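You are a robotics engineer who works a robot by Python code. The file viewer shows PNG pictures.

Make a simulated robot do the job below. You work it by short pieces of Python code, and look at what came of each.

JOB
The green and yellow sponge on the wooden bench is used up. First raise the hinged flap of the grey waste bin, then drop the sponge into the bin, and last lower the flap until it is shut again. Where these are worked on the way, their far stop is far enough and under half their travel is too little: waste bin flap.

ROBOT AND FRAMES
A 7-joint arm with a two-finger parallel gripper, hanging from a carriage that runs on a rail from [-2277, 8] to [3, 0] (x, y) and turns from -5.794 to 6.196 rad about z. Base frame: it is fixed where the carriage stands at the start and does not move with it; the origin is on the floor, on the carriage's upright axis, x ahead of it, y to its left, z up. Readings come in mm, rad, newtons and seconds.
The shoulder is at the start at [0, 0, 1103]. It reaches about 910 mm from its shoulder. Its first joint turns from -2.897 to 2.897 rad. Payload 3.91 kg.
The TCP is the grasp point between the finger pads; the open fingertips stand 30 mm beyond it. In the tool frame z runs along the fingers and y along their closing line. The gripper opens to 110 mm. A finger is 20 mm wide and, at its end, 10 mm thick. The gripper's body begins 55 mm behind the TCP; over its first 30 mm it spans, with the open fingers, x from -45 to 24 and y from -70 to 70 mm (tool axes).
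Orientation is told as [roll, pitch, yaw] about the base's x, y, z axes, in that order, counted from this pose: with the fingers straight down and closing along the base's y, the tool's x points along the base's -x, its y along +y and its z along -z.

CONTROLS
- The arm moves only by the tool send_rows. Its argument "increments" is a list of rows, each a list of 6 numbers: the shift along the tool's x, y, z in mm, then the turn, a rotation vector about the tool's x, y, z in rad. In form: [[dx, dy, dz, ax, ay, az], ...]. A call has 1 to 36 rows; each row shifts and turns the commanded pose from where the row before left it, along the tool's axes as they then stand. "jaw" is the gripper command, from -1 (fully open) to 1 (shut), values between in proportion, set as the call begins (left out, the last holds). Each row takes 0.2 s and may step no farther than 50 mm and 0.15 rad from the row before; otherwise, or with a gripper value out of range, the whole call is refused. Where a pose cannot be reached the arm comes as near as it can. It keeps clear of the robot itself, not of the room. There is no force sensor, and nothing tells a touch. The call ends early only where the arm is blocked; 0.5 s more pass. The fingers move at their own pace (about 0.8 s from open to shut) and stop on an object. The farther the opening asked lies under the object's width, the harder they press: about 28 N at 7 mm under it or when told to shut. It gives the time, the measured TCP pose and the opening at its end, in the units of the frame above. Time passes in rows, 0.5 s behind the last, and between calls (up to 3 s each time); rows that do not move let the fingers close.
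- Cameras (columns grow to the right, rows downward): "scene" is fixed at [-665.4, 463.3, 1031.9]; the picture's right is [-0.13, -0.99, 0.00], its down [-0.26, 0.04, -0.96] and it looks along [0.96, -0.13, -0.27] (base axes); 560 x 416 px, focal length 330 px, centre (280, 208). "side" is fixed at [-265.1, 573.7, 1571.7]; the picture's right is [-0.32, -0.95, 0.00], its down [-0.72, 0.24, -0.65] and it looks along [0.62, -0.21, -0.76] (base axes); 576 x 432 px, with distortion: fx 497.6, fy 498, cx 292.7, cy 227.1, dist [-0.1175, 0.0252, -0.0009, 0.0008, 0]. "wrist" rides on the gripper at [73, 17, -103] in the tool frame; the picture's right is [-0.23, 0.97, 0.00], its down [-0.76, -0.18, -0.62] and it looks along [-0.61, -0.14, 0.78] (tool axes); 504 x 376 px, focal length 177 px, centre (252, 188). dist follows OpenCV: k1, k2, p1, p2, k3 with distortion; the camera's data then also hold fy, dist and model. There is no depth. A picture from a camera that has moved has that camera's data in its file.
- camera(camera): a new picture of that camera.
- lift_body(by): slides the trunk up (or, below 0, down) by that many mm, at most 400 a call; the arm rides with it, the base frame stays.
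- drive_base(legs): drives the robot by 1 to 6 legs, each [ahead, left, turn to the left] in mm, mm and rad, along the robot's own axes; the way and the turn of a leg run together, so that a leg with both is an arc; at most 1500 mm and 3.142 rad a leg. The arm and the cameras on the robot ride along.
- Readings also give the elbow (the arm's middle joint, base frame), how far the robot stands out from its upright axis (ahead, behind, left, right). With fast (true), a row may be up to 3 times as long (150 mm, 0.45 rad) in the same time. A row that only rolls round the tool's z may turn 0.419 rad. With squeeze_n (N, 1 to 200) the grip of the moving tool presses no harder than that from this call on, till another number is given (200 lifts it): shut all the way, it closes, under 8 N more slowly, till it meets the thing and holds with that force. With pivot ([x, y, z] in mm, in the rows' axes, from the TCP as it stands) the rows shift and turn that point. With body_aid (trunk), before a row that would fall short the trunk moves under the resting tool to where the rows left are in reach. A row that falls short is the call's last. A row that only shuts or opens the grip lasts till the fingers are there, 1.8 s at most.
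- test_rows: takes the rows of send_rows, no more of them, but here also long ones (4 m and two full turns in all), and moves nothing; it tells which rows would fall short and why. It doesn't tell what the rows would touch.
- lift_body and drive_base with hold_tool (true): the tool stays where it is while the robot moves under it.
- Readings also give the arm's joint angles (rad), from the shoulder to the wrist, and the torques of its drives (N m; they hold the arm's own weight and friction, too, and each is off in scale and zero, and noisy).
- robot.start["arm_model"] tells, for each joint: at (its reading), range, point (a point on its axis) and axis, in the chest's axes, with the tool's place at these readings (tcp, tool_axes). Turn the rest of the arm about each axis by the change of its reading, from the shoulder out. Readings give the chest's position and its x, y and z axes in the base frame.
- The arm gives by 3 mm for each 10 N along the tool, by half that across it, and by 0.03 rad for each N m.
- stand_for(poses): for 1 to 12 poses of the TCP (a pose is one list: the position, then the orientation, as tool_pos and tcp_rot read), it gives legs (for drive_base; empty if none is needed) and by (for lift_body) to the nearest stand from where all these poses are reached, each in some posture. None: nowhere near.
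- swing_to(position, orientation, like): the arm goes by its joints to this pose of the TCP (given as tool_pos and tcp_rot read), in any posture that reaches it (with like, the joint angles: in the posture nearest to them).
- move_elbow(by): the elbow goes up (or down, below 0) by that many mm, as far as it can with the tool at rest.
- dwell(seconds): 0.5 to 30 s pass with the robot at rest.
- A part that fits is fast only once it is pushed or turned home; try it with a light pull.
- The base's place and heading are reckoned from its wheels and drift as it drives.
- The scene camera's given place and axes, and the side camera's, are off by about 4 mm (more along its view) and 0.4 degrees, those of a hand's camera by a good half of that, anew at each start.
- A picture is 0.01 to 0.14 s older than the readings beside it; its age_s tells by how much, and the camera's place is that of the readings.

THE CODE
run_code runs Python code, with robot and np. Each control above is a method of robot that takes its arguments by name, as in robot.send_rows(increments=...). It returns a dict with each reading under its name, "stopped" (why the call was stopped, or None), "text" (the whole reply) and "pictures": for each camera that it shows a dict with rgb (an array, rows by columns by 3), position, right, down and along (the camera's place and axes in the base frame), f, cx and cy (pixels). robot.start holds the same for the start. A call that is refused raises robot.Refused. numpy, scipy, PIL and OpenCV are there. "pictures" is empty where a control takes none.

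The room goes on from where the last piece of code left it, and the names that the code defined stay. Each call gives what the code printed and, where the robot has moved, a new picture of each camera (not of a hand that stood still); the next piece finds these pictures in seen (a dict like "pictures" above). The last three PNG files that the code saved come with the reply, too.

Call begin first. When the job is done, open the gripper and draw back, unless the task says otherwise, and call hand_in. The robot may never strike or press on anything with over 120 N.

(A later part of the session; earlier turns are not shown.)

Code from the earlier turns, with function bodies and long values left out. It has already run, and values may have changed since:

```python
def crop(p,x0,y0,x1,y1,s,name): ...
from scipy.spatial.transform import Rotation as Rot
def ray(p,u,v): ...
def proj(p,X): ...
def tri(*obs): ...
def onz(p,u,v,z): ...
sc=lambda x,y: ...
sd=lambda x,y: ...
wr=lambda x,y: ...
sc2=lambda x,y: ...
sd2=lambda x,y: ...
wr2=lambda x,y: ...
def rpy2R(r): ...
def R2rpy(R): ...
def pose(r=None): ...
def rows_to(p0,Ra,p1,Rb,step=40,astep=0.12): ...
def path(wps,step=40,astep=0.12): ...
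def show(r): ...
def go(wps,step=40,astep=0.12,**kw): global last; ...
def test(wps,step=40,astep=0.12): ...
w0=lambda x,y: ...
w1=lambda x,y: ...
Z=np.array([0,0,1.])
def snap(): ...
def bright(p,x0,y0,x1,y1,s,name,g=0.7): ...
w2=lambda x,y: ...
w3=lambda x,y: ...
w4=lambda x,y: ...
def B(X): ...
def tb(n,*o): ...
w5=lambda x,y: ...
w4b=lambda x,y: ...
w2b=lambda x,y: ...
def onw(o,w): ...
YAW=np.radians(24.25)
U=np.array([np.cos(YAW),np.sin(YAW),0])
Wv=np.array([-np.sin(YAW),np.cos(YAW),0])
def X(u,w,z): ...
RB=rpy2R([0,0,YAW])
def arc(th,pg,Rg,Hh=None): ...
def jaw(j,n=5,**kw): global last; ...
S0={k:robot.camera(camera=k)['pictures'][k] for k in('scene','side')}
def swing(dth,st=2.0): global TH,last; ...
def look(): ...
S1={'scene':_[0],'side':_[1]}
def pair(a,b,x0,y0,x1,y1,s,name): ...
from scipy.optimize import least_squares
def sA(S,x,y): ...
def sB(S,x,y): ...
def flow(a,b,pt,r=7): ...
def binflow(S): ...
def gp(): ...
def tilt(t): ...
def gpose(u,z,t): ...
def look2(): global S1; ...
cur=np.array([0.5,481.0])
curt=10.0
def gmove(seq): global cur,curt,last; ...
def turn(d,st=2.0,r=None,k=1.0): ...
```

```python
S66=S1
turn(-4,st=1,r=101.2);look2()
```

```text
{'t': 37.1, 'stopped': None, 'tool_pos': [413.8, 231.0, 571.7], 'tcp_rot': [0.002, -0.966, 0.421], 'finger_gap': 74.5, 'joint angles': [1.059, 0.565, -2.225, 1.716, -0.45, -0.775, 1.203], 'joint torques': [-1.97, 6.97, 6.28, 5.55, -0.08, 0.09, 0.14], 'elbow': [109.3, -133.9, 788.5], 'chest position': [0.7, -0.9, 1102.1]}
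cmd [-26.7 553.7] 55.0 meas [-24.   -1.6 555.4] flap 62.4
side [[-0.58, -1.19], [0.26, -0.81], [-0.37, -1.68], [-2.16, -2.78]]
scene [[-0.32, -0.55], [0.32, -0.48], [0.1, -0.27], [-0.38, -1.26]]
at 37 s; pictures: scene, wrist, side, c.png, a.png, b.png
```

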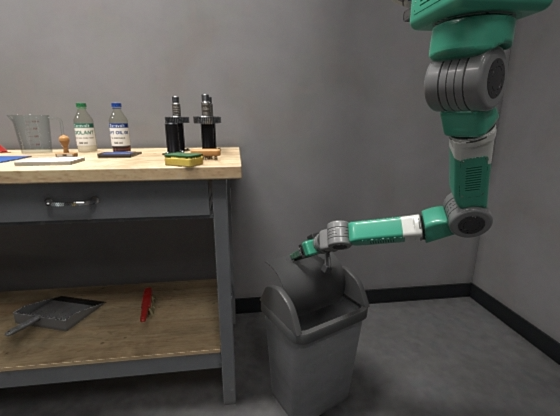

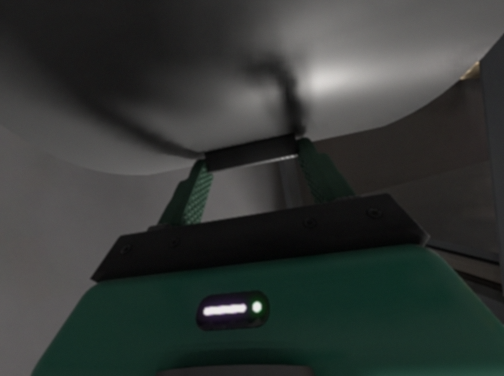

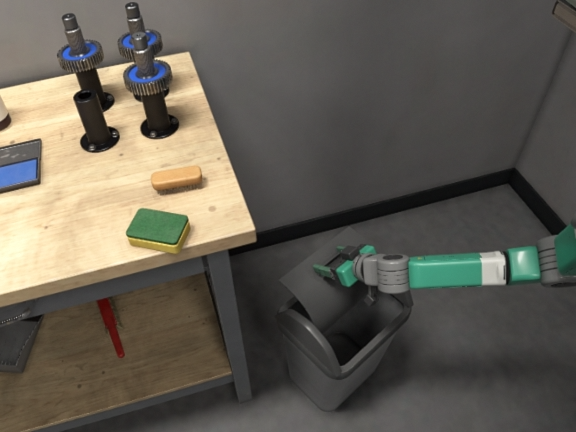

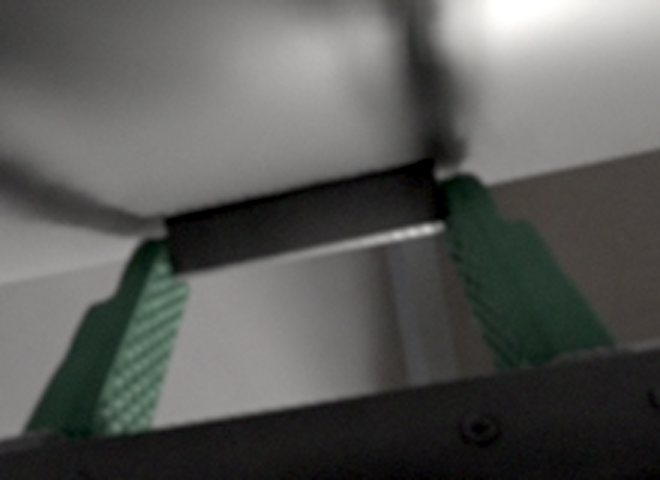

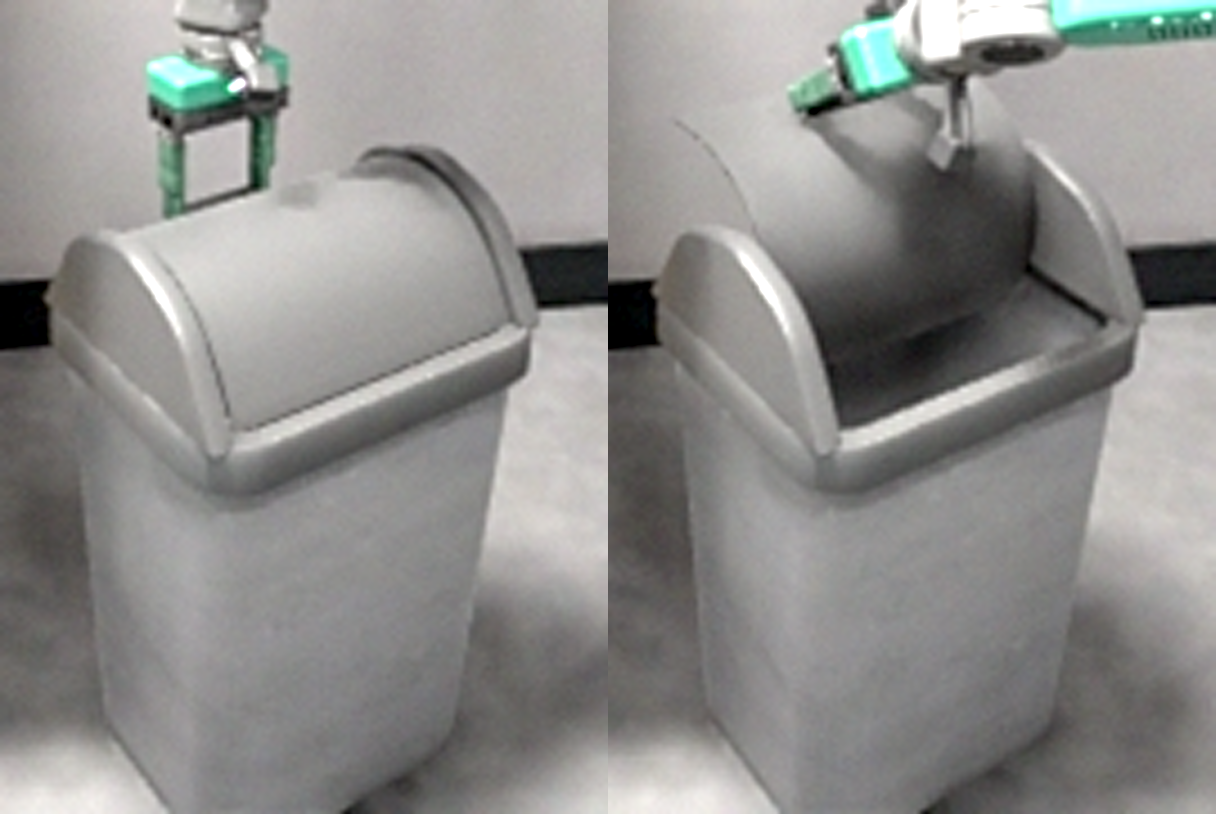

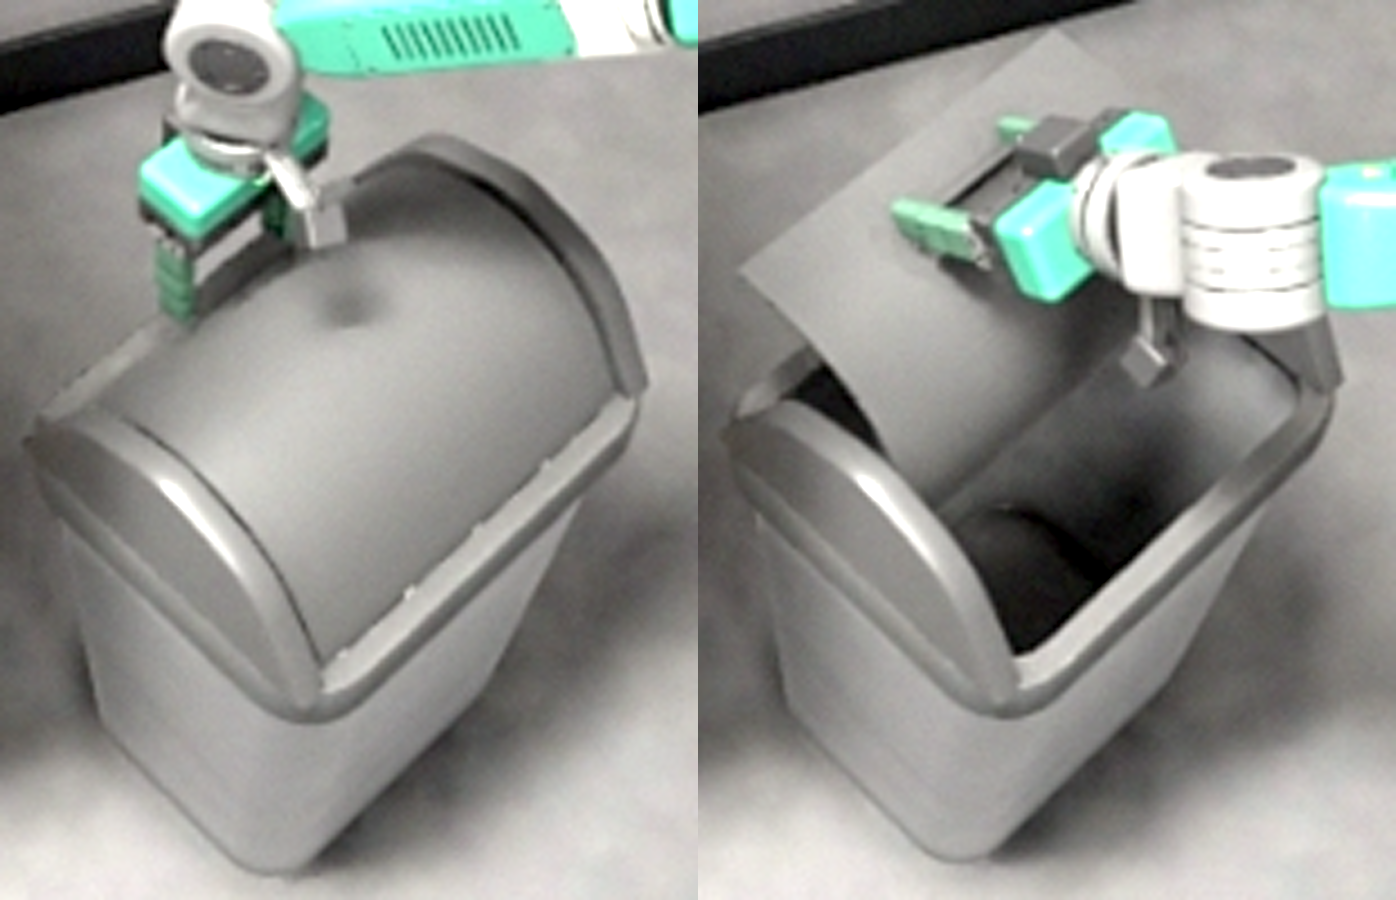

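```python
c0=cur.copy();t0=curt
gmove([(c0[0]+14*i/5,c0[1]-4.5*i/5,t0-1.5*i/5) for i in range(1,6)])
look2()
jaw(-0.8,5)
last=robot.dwell(seconds=1.5)
look2();SF=S1
```

```text
{'t': 38.4, 'stopped': None, 'tool_pos': [424.9, 236.4, 567.9], 'tcp_rot': [0.001, -0.931, 0.422], 'finger_gap': 74.5, 'joint angles': [0.974, 0.567, -2.149, 1.677, -0.375, -0.784, 1.169], 'joint torques': [-3.05, 5.99, 5.54, 4.5, 0.03, 0.15, 0.01], 'elbow': [124.5, -124.9, 791.8], 'chest position': [0.8, -1.1, 1102.1]}
cmd [-12.7 549.2] 53.5 meas [-12.2  -1.3 551.1] flap 55.6
side [[-3.01, -3.41], [-1.82, -2.22], [-2.69, -3.57], [-2.21, -2.9]]
scene [[-1.73, -2.15], [-1.02, -0.97], [-0.89, 0.05], [-2.0, -2.74]]
{'t': 39.8, 'stopped': None, 'tool_pos': [423.8, 235.8, 565.6], 'tcp_rot': [0.001, -0.931, 0.422], 'finger_gap': 98.6, 'joint angles': [0.977, 0.565, -2.152, 1.674, -0.38, -0.782, 1.175], 'joint torques': [-2.47, 6.89, 7.72, 6.39, -0.56, 0.57, 0.04], 'elbow': [123.0, -128.1, 793.0], 'chest position': [-0.9, -0.5, 1103.0]}
side [[-3.22, -3.55], [-2.0, -2.33], [-2.77, -3.45], [-2.1, -2.83]]
scene [[-1.97, -2.17], [-1.11, -1.05], [-0.93, 0.05], [-2.14, -2.82]]
at 41 s; pictures: scene, wrist, side, c.png, a.png, b.png
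```

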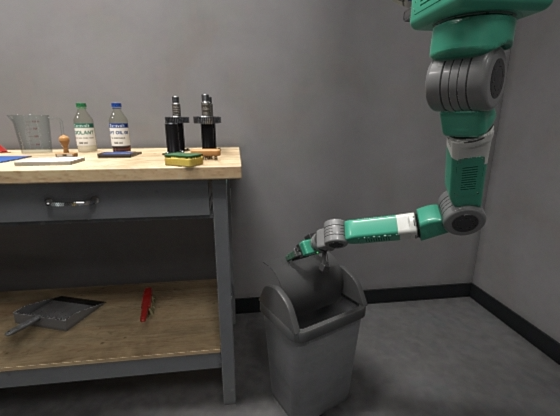

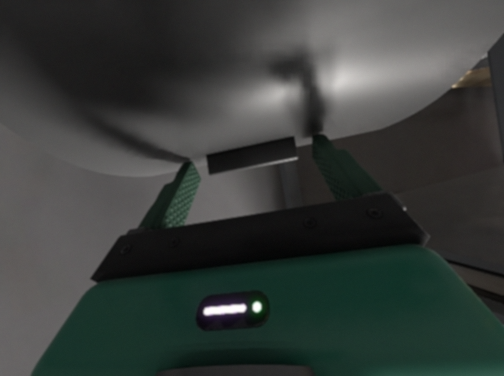

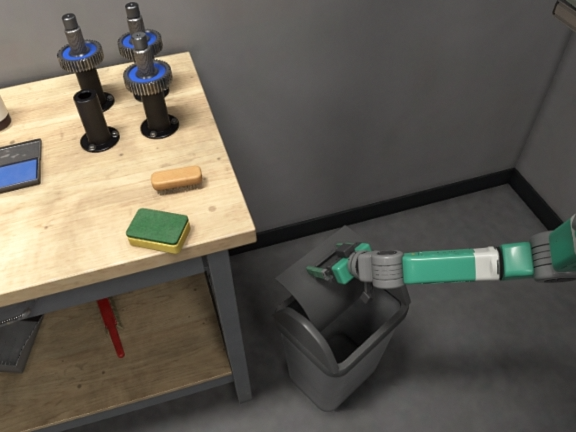

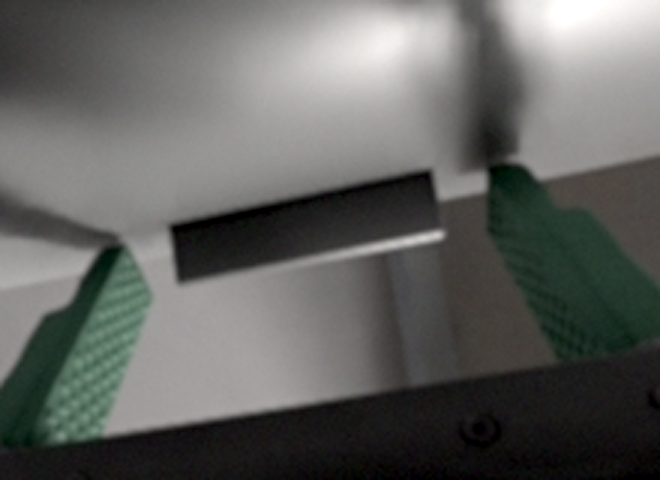

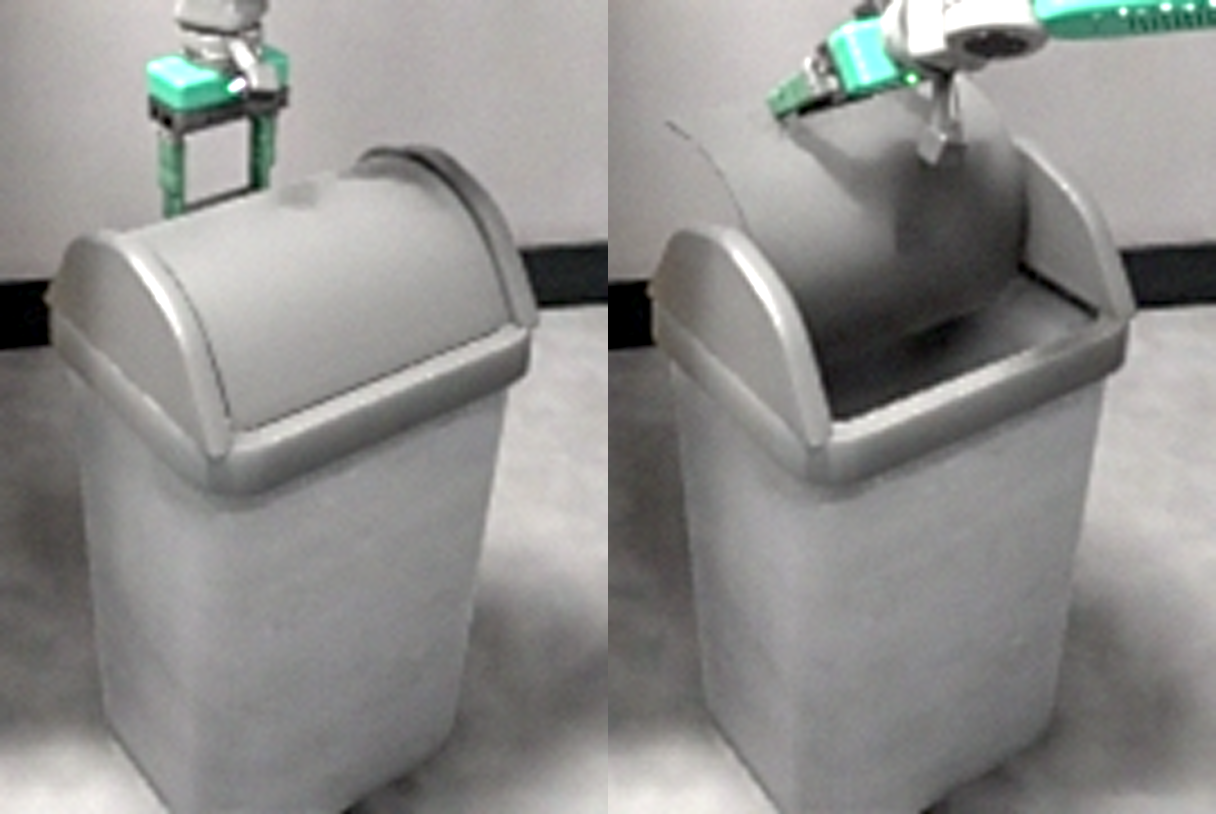

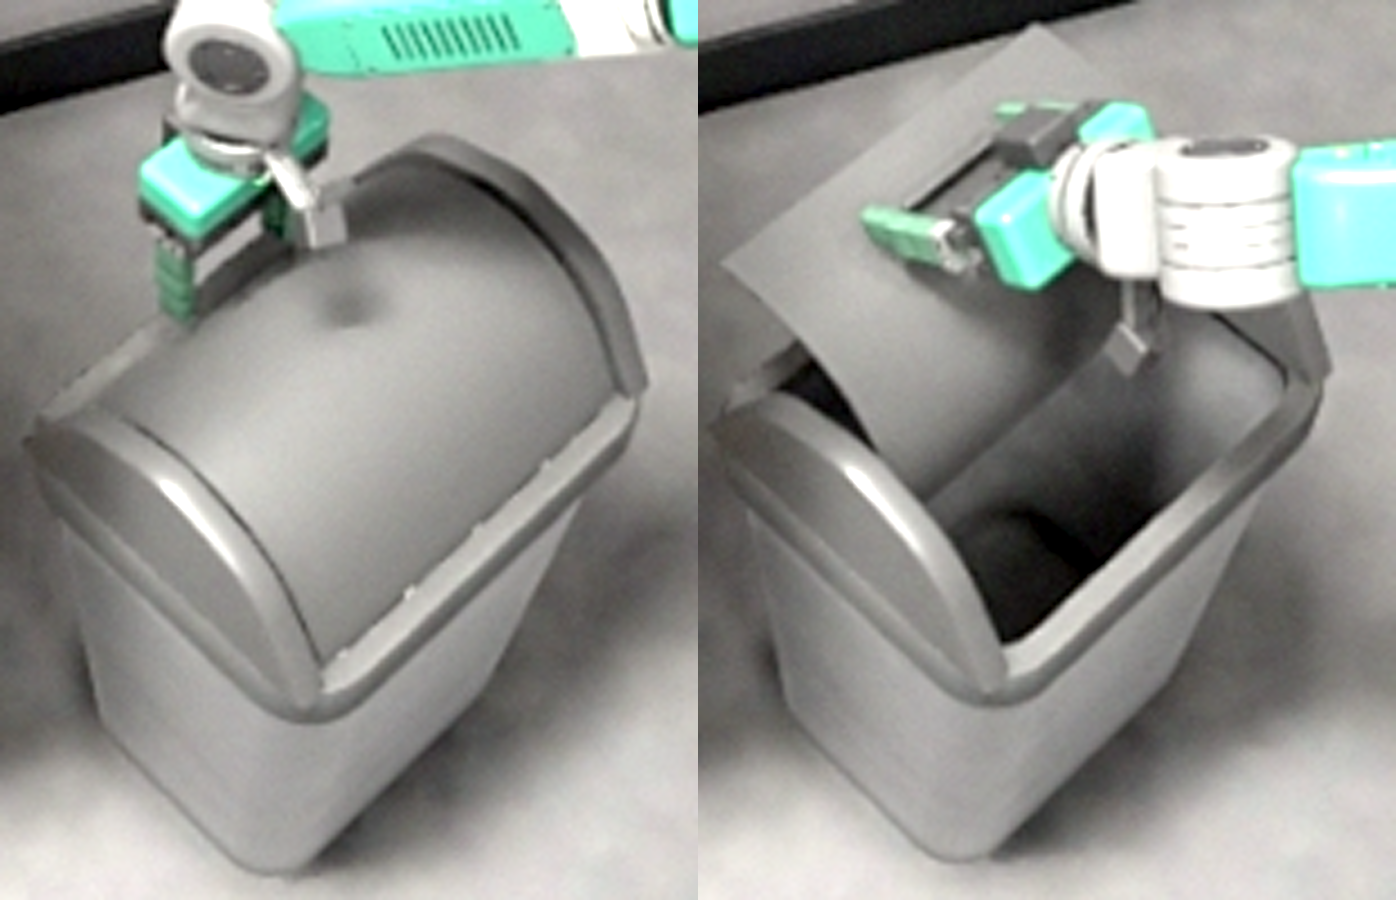

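```python
def sC(x,y): return (S0['side'],270+(x+.5)/4.5-.5,220+(y+.5)/4.5-.5)
def sD(x,y): return (S0['scene'],250+(x+.5)/4.5-.5,235+(y+.5)/4.5-.5)
st={'46':((33,303),(65,160)),'58':((40,277),(64,130)),'66':((50,273),(73,118)),'62':((40,273),(68,121)),'now':((24,263),(58,123))}
fl={'46':[[0.7,0.5],[0.45,0.23],[0.66,0.46]],'58':[[0.56,0.08],[0.48,0.05],[0.53,0.2]],'66':[[0.99,0.22],[-1.85,-2.37],[0.78,0.37]],'62':[[-0.58,-1.19],[-2.16,-2.78],[-0.32,-0.55]],'now':[[-3.22,-3.55],[-2.1,-2.83],[-1.97,-2.17]]}
def binT(x):
    Q=Rot.from_rotvec(-Wv*np.radians(x[2])).as_matrix();F=X(-180,0,0)
    return lambda pt:F+Q@(pt-F)+x[0]*U+x[1]*Wv+x[3]*Z
for k in st:
    f=fl[k]
    def res(x):
        t=binT(x);r=[]
        for cam,pt,d in(('side',X(-212,150,380),f[0]),('side',X(-180,116,0),f[1]),('scene',X(-212,150,380),f[2])):
            r+=list((proj(S0[cam],t(pt))-proj(S0[cam],pt))[0]-d)
        return r+[x[3]*0.3]
    x=least_squares(res,np.zeros(4)).x
    c,e=tri(sC(*st[k][0]),sD(*st[k][1]));c=B(c);pv=B(binT(x)(X(-100,0,482)))
    a=np.degrees(np.arctan2(c[2]-pv[2],c[0]-pv[0])-np.arctan2(399-482,108.3))
    print(k,'bin',x.round(1),'corner',c,e,'r',np.hypot(c[0]-pv[0],c[2]-pv[2]).round(1),'rel angle',(a-x[2]).round(1))
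```

```text
46 bin [-1.5 -0.5  0.1 -0.2] corner [ 42.3 123.8 491.1] [3.0, 3.0] r 145.1 rel angle 40.9
58 bin [-1.1 -1.   0.  -0.1] corner [ 38.8 123.6 519.5] [0.6, 0.6] r 145.0 rel angle 52.5
66 bin [ 9.5 -1.6  1.7  0.1] corner [ 29.5 122.1 532.9] [2.2, 2.2] r 142.9 rel angle 55.6
62 bin [11.2 -1.4  1.2 -0. ] corner [ 35.6 123.7 528.2] [2.6, 2.6] r 141.4 rel angle 54.7
now bin [11.2 -1.2 -0.2 -0.2] corner [ 51.4 123.3 520.4] [1.7, 1.7] r 144.1 rel angle 53.2
at 41 s; pictures: none, as the robot has not moved
```

```python
jaw(1,6)
print(gp())
cur=np.array([-13.2,548.9]);PV=np.array([-87.,482.])
r0=np.linalg.norm(cur-PV);print(r0)
S0_start=S0;S0=SF
BP={'side':[(335,372),(307,326),(276,319),(328,409)],'scene':[(297,340),(283,294),(262,308),(364,314)]}
turn(4,st=0.8,r=r0-0.5);look2()
```

```text
{'t': 43.3, 'stopped': None, 'tool_pos': [423.9, 235.7, 565.5], 'tcp_rot': [0.001, -0.931, 0.422], 'finger_gap': 74.8, 'joint angles': [0.977, 0.565, -2.152, 1.674, -0.38, -0.782, 1.173], 'joint torques': [-2.41, 6.9, 7.48, 6.72, -0.51, 0.55, 0.06], 'elbow': [123.0, -128.1, 793.0], 'chest position': [-0.9, -0.5, 1103.0]}
[-13.4  -1.5 548.7]
99.60948749993646
{'t': 44.8, 'stopped': None, 'tool_pos': [417.8, 232.5, 565.5], 'tcp_rot': [0.001, -0.989, 0.419], 'finger_gap': 74.8, 'joint angles': [1.044, 0.55, -2.206, 1.679, -0.497, -0.747, 1.236], 'joint torques': [-1.43, 6.09, 11.38, 10.22, -2.14, 1.04, 0.08], 'elbow': [110.7, -129.5, 786.9], 'chest position': [-0.1, -0.9, 1101.5]}
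cmd [-18.4 553.5] 57.5 meas [-19.3  -2.  549.5] flap 66.4
side [[0.54, 0.45], [0.45, 0.22], [0.32, -0.06], [-0.1, -0.22]]
scene [[0.34, 0.28], [0.32, 0.15], [0.21, -0.11], [0.33, 0.46]]
at 45 s; pictures: scene, wrist, side, c.png, a.png, b.png
```

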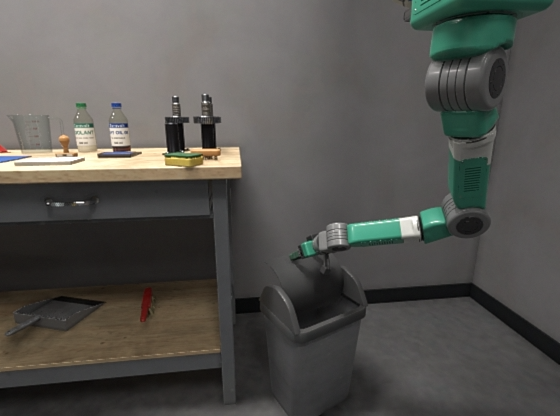

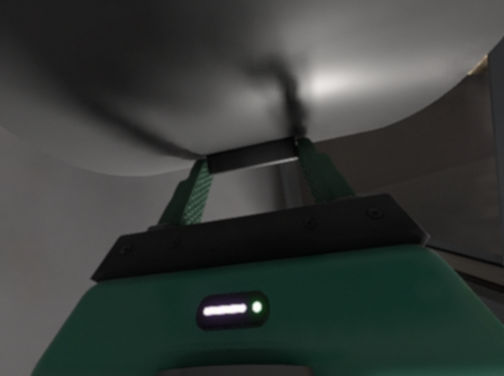

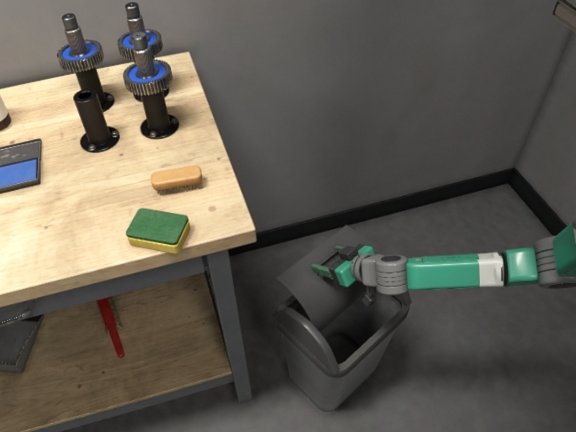

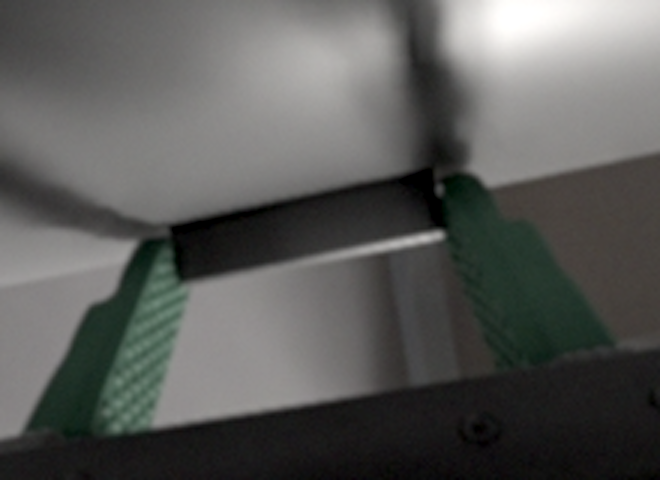

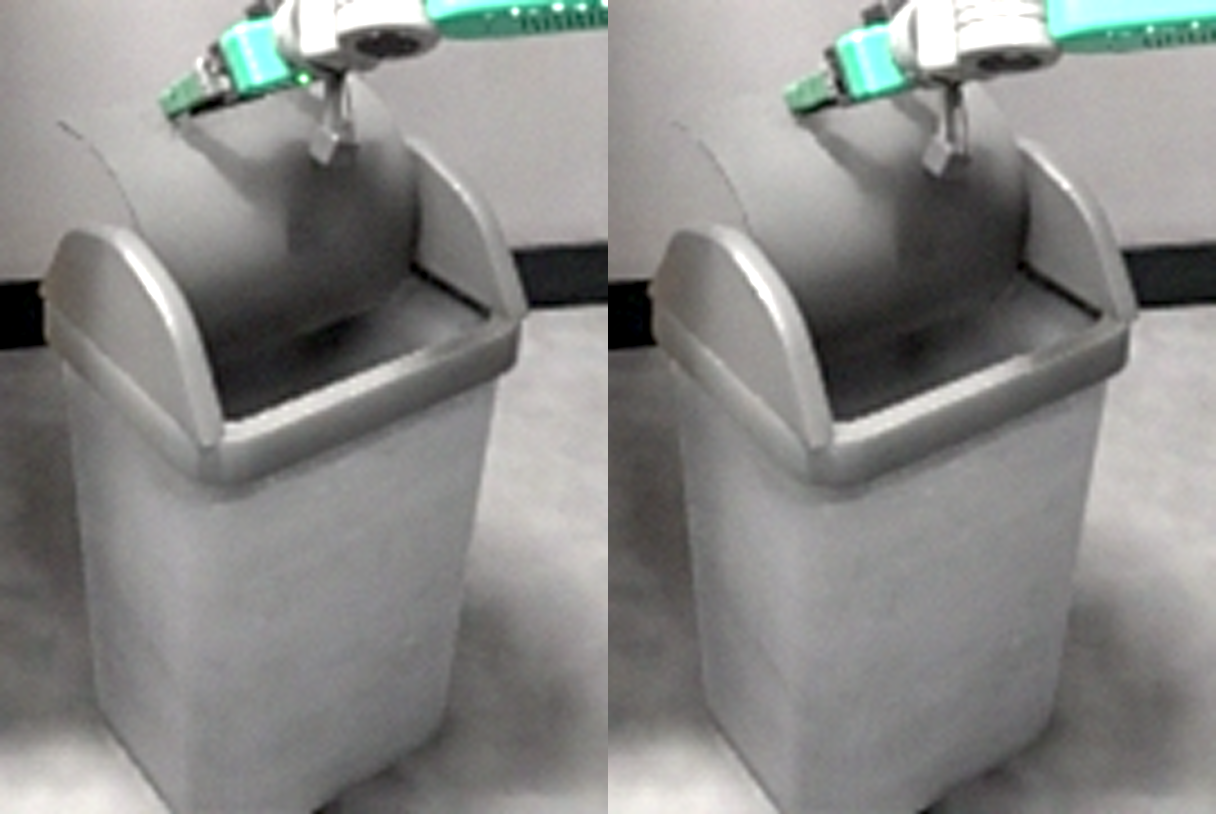

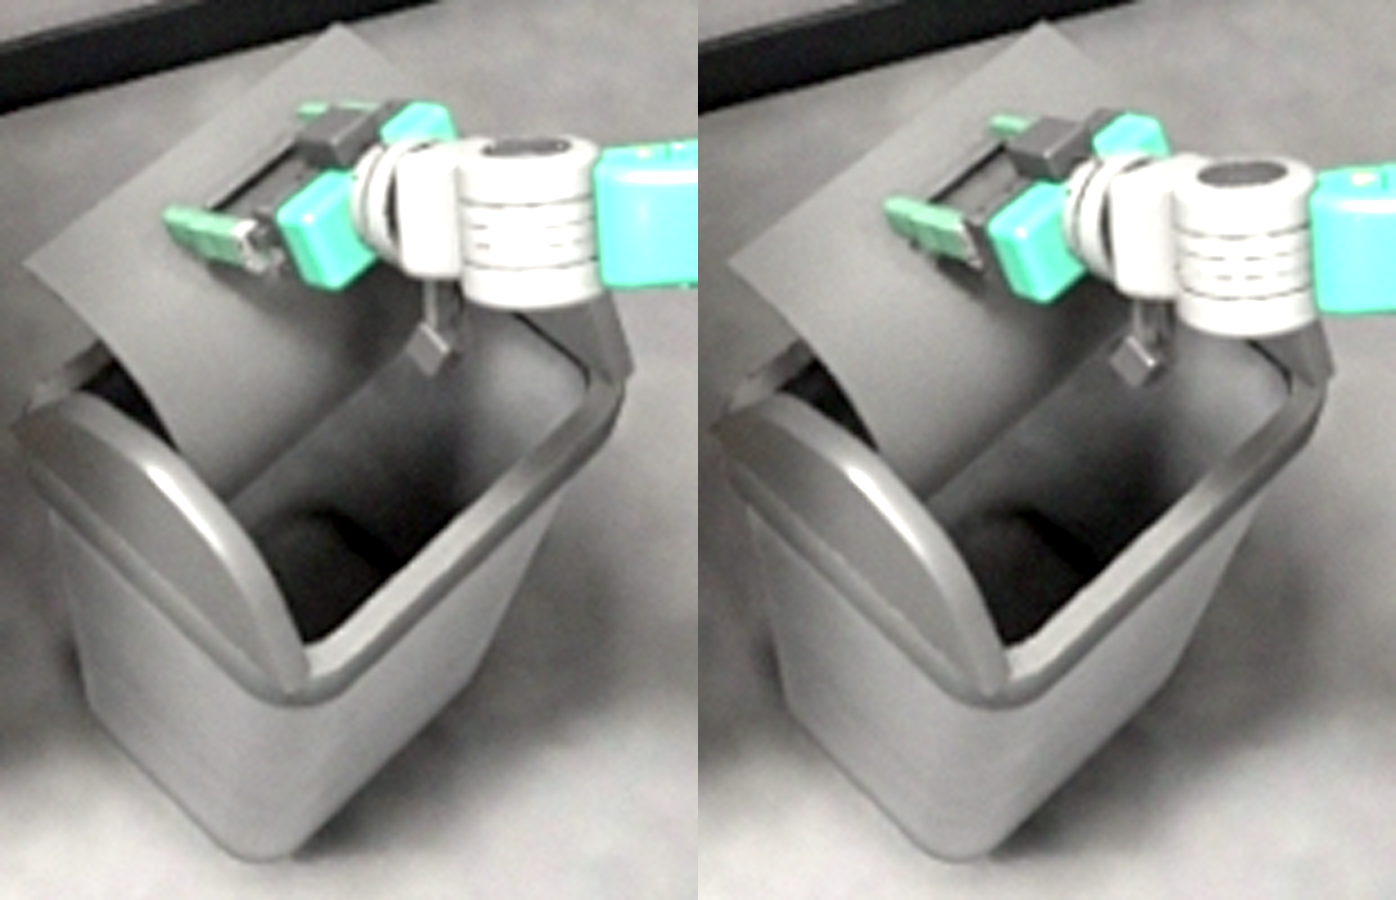

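```python
turn(-1.5,st=0.75)
jaw(-0.8,5)
OPEN_POSE=pose();print(gp())
look2();SO=S1
p,R=pose()
go([(p+R@np.array([-8,0,-40]),R)],step=12)
p,R=pose()
go([(p+R@np.array([0,0,-30])+60*Z,R),(X(-170,0,760),RB)],step=25,astep=0.1)
```

```text
{'t': 45.6, 'stopped': None, 'tool_pos': [420.2, 234.0, 567.8], 'tcp_rot': [-0.001, -0.978, 0.422], 'finger_gap': 74.8, 'joint angles': [1.025, 0.552, -2.189, 1.676, -0.468, -0.752, 1.218], 'joint torques': [-2.83, 6.0, 8.88, 9.46, -1.35, 0.82, 0.01], 'elbow': [111.8, -125.8, 787.1], 'chest position': [-0.5, -0.2, 1102.5]}
cmd [-16.5 551.7] 56.0 meas [-16.7  -1.6 551.7] flap 64.9
{'t': 46.9, 'stopped': None, 'tool_pos': [420.7, 234.1, 568.7], 'tcp_rot': [0.008, -0.969, 0.415], 'finger_gap': 98.9, 'joint angles': [1.021, 0.557, -2.185, 1.682, -0.449, -0.757, 1.211], 'joint torques': [-1.91, 6.31, 7.78, 6.22, -0.56, 0.55, 0.1], 'elbow': [115.2, -131.3, 791.3], 'chest position': [-0.5, 0.1, 1102.5]}
[-16.4  -1.6 552.4]
side [[-0.39, -0.51], [-0.36, -0.33], [-0.11, -0.11], [-0.38, -0.44]]
scene [[-0.3, -0.22], [-0.22, -0.17], [-0.19, -0.03], [-0.44, -0.23]]
{'t': 48.3, 'stopped': None, 'tool_pos': [394.3, 222.6, 596.8], 'tcp_rot': [0.008, -0.969, 0.415], 'finger_gap': 98.9, 'joint angles': [1.108, 0.623, -2.297, 1.847, -0.438, -0.852, 1.215], 'joint torques': [-2.6, 5.48, 8.01, 6.52, -0.74, 0.64, 0.09], 'elbow': [108.5, -155.4, 800.6], 'chest position': [-0.5, 0.2, 1102.5]}
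{'t': 51.7, 'stopped': None, 'tool_pos': [293.7, 178.4, 761.0], 'tcp_rot': [-0.008, -0.006, 0.428], 'finger_gap': 98.9, 'joint angles': [0.721, 0.824, -1.672, 2.251, 0.895, -1.953, 1.009], 'joint torques': [-2.2, 11.32, 9.55, 4.45, 0.13, 0.3, 0.04], 'elbow': [217.1, -141.4, 860.1], 'chest position': [-0.4, 0.1, 1102.8]}
at 52 s; pictures: scene, wrist, side, c.png, a.png, b.png
```

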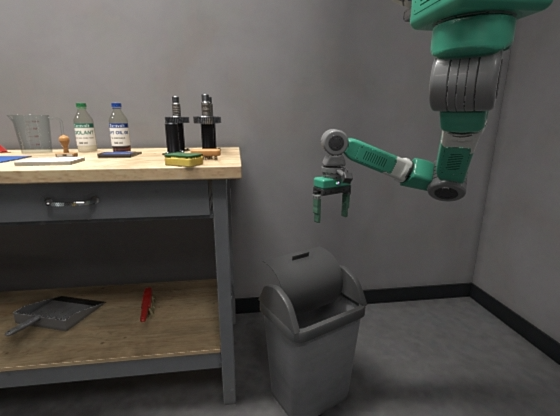

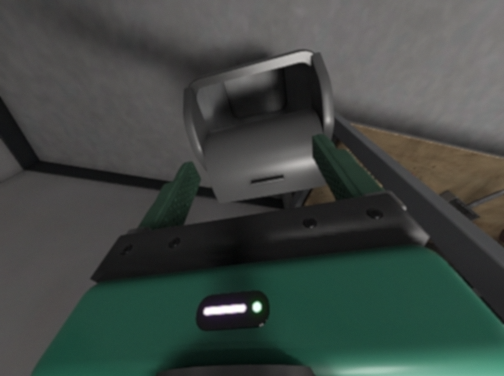

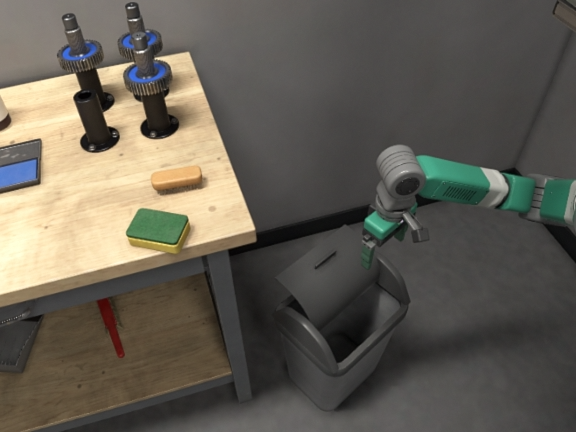

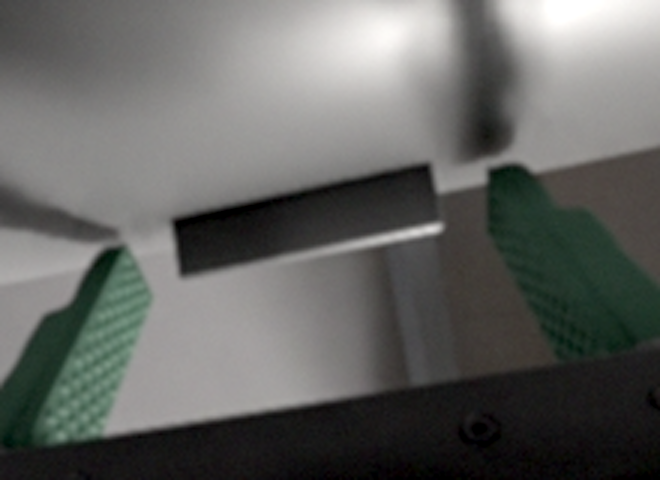

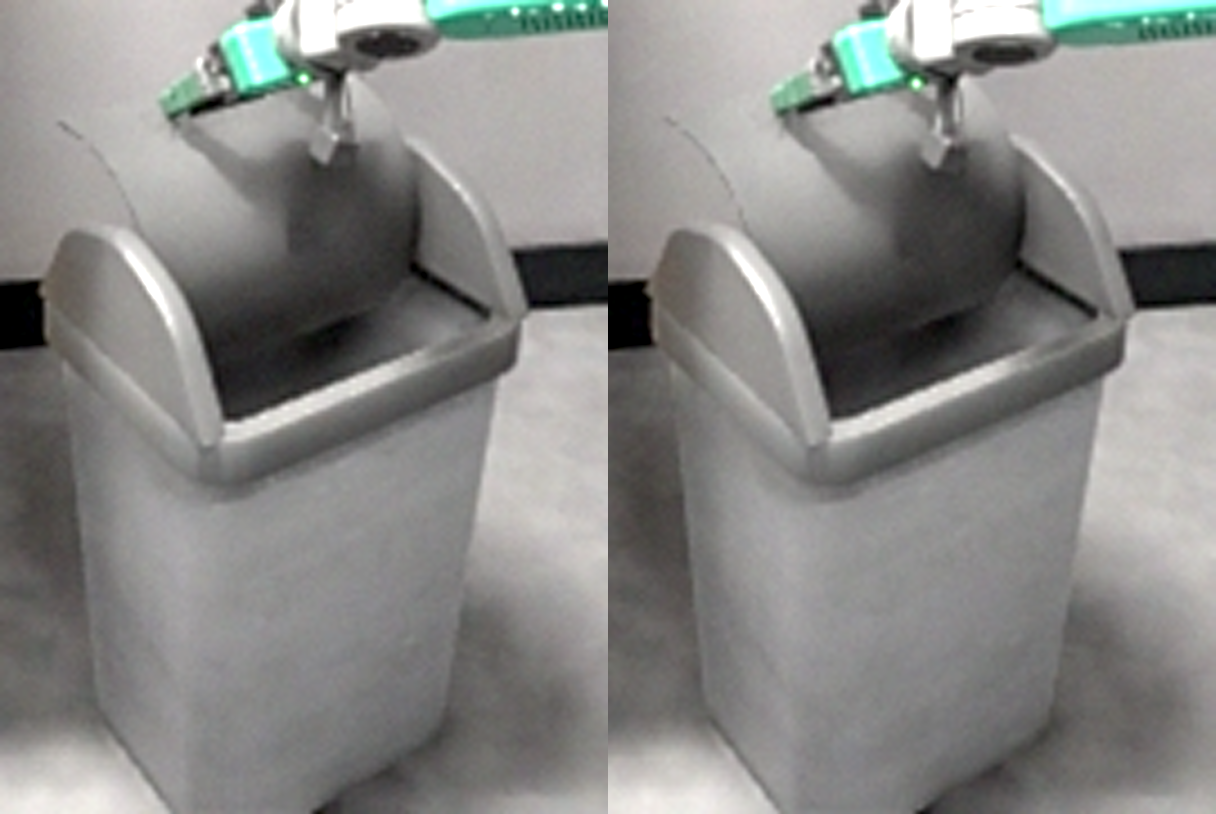

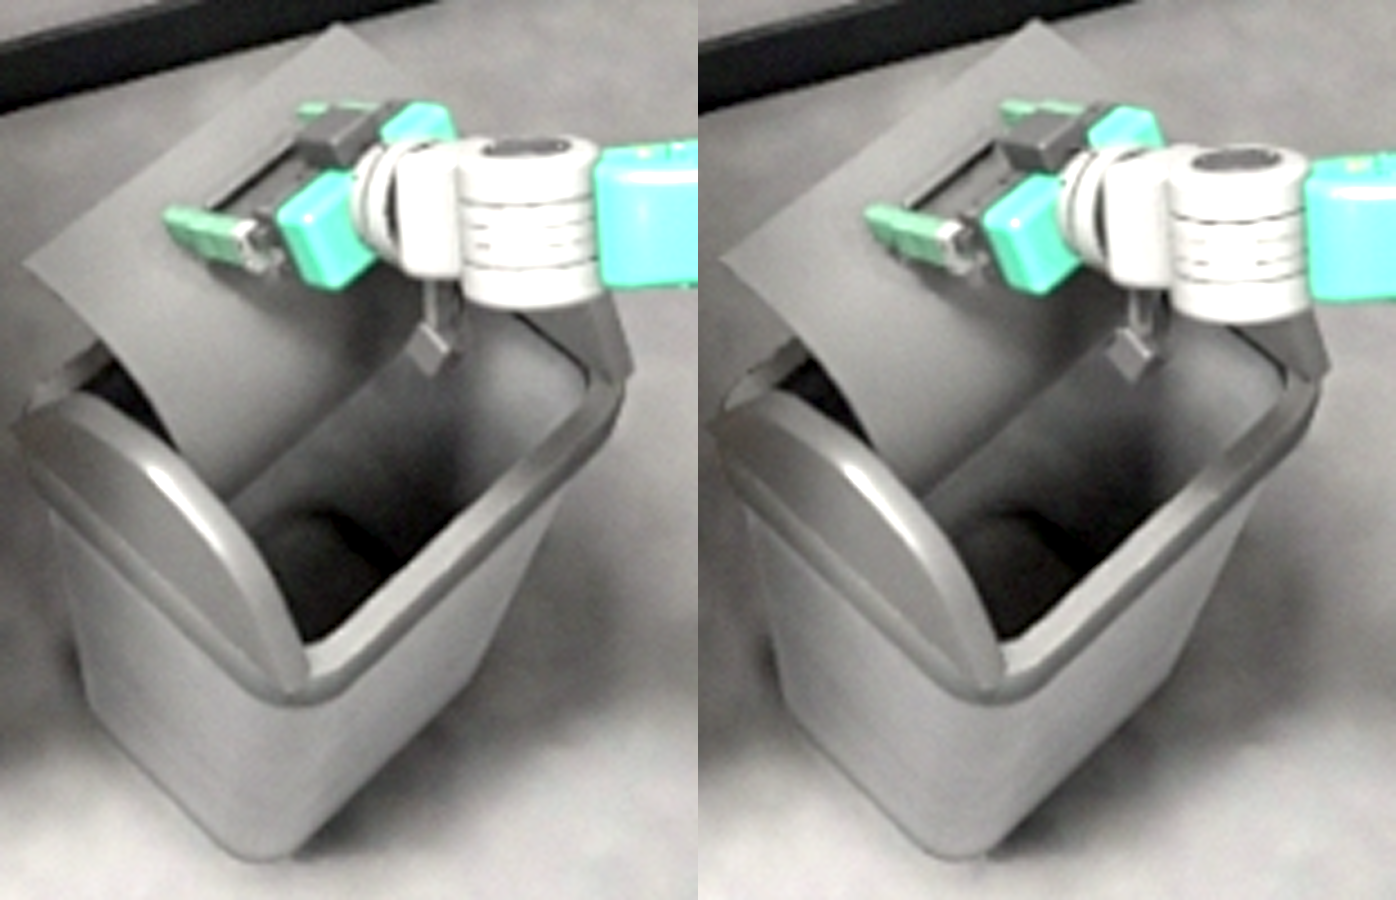

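```python
pa=snap();bright(pa,170,35,350,215,5,'a.png')
go([(X(-100,-15,640),rpy2R([0,0.3,YAW]))],step=30)
pb=snap();bright(pb,110,0,400,220,3.4,'b.png')
print(B(pa['position']),B(pb['position']))
```

```text
{'t': 53.1, 'stopped': None, 'tool_pos': [363.7, 192.9, 637.2], 'tcp_rot': [0.008, 0.306, 0.423], 'finger_gap': 98.9, 'joint angles': [0.452, 0.941, -1.702, 1.585, 1.157, -1.684, 0.787], 'joint torques': [-3.4, 17.49, 10.91, 4.16, 0.37, 0.05, 0.08], 'elbow': [272.3, -91.1, 887.5], 'chest position': [-0.7, -0.2, 1102.4]}
[-243.4   18.6  862.7] [-1.384e+02  2.000e-01  7.587e+02]
at 53 s; pictures: scene, wrist, side, a.png, b.png
```

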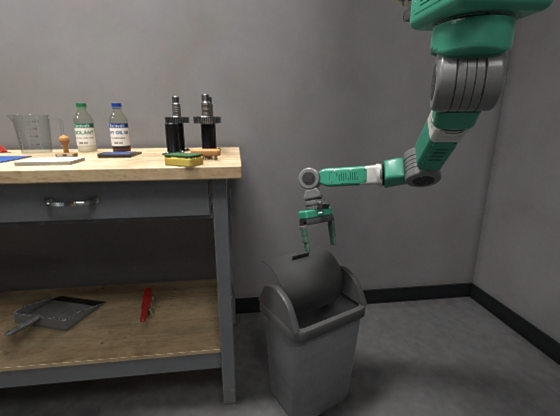

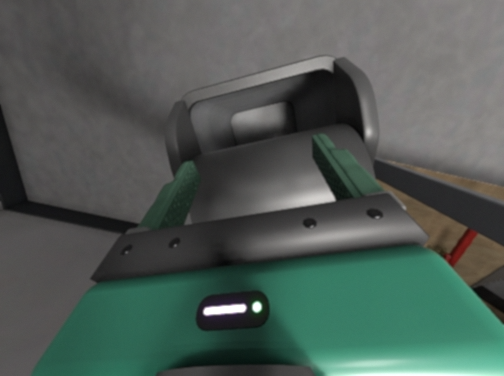

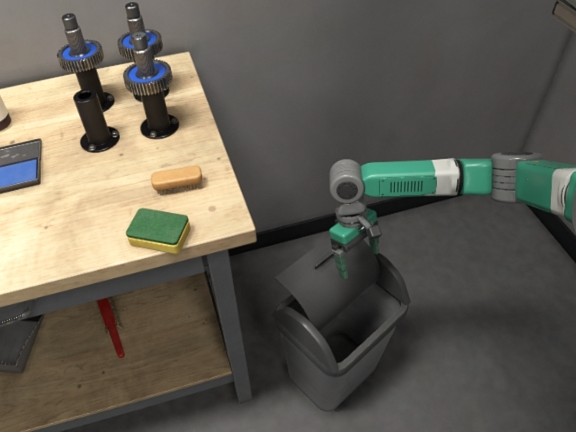

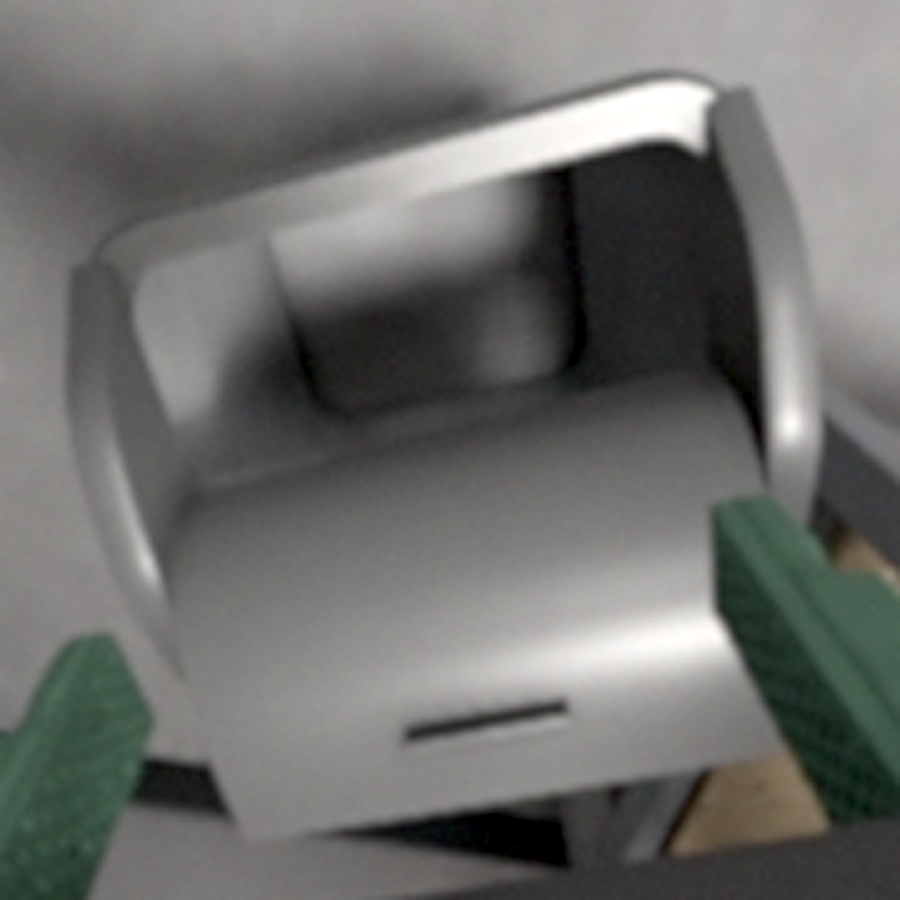

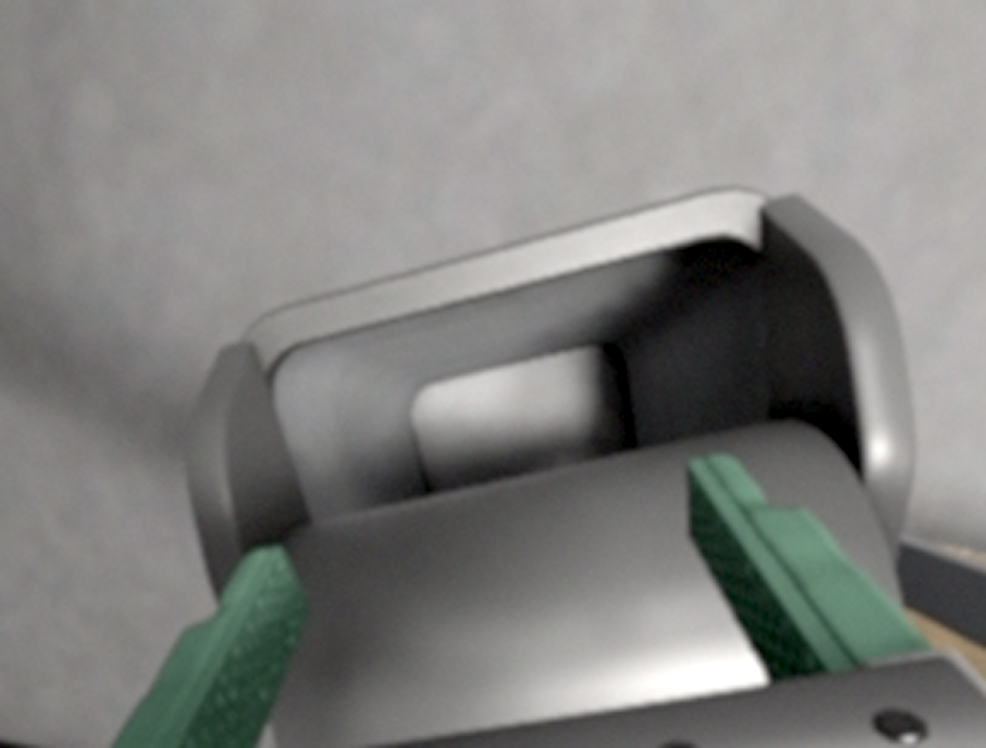

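```python
A_=lambda x,y:(pa,170+(x+.5)/5-.5,35+(y+.5)/5-.5)
B_=lambda x,y:(pb,110+(x+.5)/3.4-.5,0+(y+.5)/3.4-.5)
tb('inner corner L',A_(700,157),B_(760,250));tb('inner corner R',A_(133,285),B_(272,375))
for q in[(320,340),(500,292),(700,240)]: print('rim in',B(onz(*B_(*q),388)))
for q in[(320,523),(520,478),(770,422)]: print('flap sil',B(onz(*B_(*q),420)))
for q in[(180,267),(400,205),(640,145)]: print('rim in A',B(onz(*A_(*q),388)))
for q in[(220,490),(450,435),(680,372)]: print('flap sil A',B(onz(*A_(*q),390)))
c=[np.array(v) for v in([289.2,591,926.8],[338.7,561.2,928.1],[337.9,669.8,925.9])]
SC=(c[1]+c[2])/2;print(SC,np.linalg.norm(c[1]-c[0]),np.linalg.norm(c[2]-c[0]),np.degrees(np.arctan2(*(c[1]-c[0])[1::-1])),np.degrees(np.arctan2(*(c[2]-c[0])[1::-1])))
RS=rpy2R([0,0,np.radians(-31.4)])
wp=[(X(-130,0,760),RB),([400,220,1080],RB),([345,610,1060],RS)]
test(wp,step=45)
```

```text
inner corner L [229.3 290.9 401.5] [-182.6  128.8  401.5] [0.5, 0.5]
inner corner R [334.9  44.5 377.2] [-187.5 -139.2  377.2] [2.7, 2.7]
rim in [-196.6 -104.9  388. ]
rim in [-196.5   -1.3  388. ]
rim in [-195.9  104.   388. ]
flap sil [-102.  -125.6  420. ]
flap sil [-102.2   -9.3  420. ]
flap sil [-102.3  121.9  420. ]
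rim in A [-191.5 -108.2  388. ]
rim in A [-192.5   -0.9  388. ]
rim in A [-190.9  107.   388. ]
flap sil A [ -85.6 -127.6  390. ]
flap sil A [-86.8   1.  390. ]
flap sil A [-91.8 120.1 390. ]
[338.3 615.5 927. ] 57.79256007480545 92.63876078618492 -31.04879027717047 58.2830929329094
would fall short: row 20 (row 20: the arm is stretched; short by 21.0 mm and 0.052 rad; the last pose is in reach with the trunk moved by 100.0 mm; with body_aid the robot looks for a place from which the rows are in reach)
at 53 s; pictures: scene, wrist, side
```

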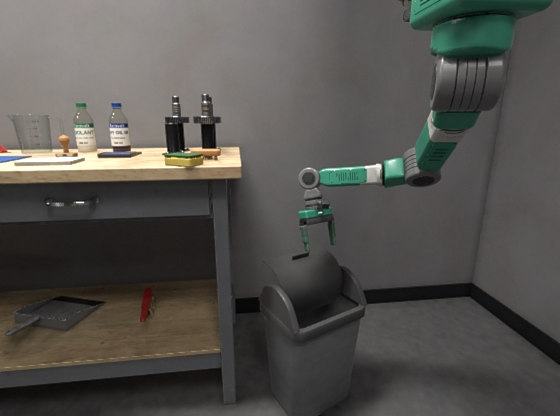

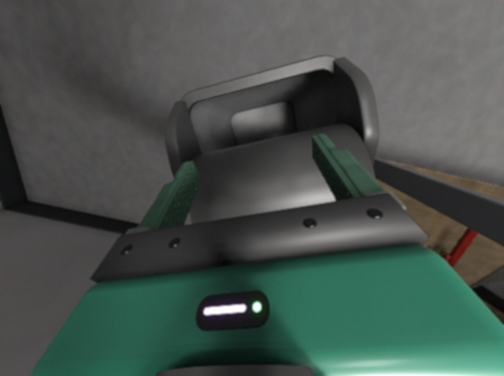

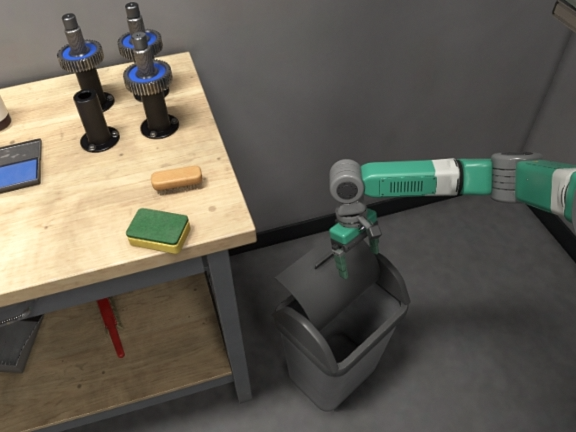

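```python
PS=np.radians(58.6)
RS=rpy2R([0,-0.2,PS]);E=np.array([np.cos(PS),np.sin(PS),0])
wp=[(X(-120,-10,760),RB),([420,220,1070],rpy2R([0,-0.1,0.6]))]
test(wp);go(wp,jaw=-0.8)
wp=[([338,615,1030]-20*E,RS)]
test(wp+[([338,615,925],RS)]);go(wp,step=35)
last=robot.dwell(seconds=0.5)
p1=snap();bright(p1,150,50,370,240,4.5,'a.png',g=1)
```

```text
every row is in reach
{'t': 56.4, 'stopped': None, 'tool_pos': [419.4, 222.4, 1074.4], 'tcp_rot': [-0.005, -0.1, 0.6], 'finger_gap': 98.9, 'joint angles': [0.442, 1.798, -1.274, 1.822, 1.791, -1.73, 0.834], 'joint torques': [-1.73, 18.29, 13.48, -1.53, -0.02, 0.4, 0.09], 'elbow': [326.0, -116.6, 1192.7], 'chest position': [0.7, 0.8, 1101.2]}
every row is in reach
{'t': 59.7, 'stopped': None, 'tool_pos': [324.4, 597.8, 1029.7], 'tcp_rot': [0.002, -0.202, 1.021], 'finger_gap': 98.9, 'joint angles': [-0.576, 1.758, -1.51, 0.995, 1.59, -1.55, 0.557], 'joint torques': [-1.97, 26.49, 11.81, -0.22, -0.02, 0.51, 0.07], 'elbow': [271.3, 221.8, 1175.4], 'chest position': [-1.2, -0.0, 1104.8]}
at 60 s; pictures: scene, wrist, side, a.png
```

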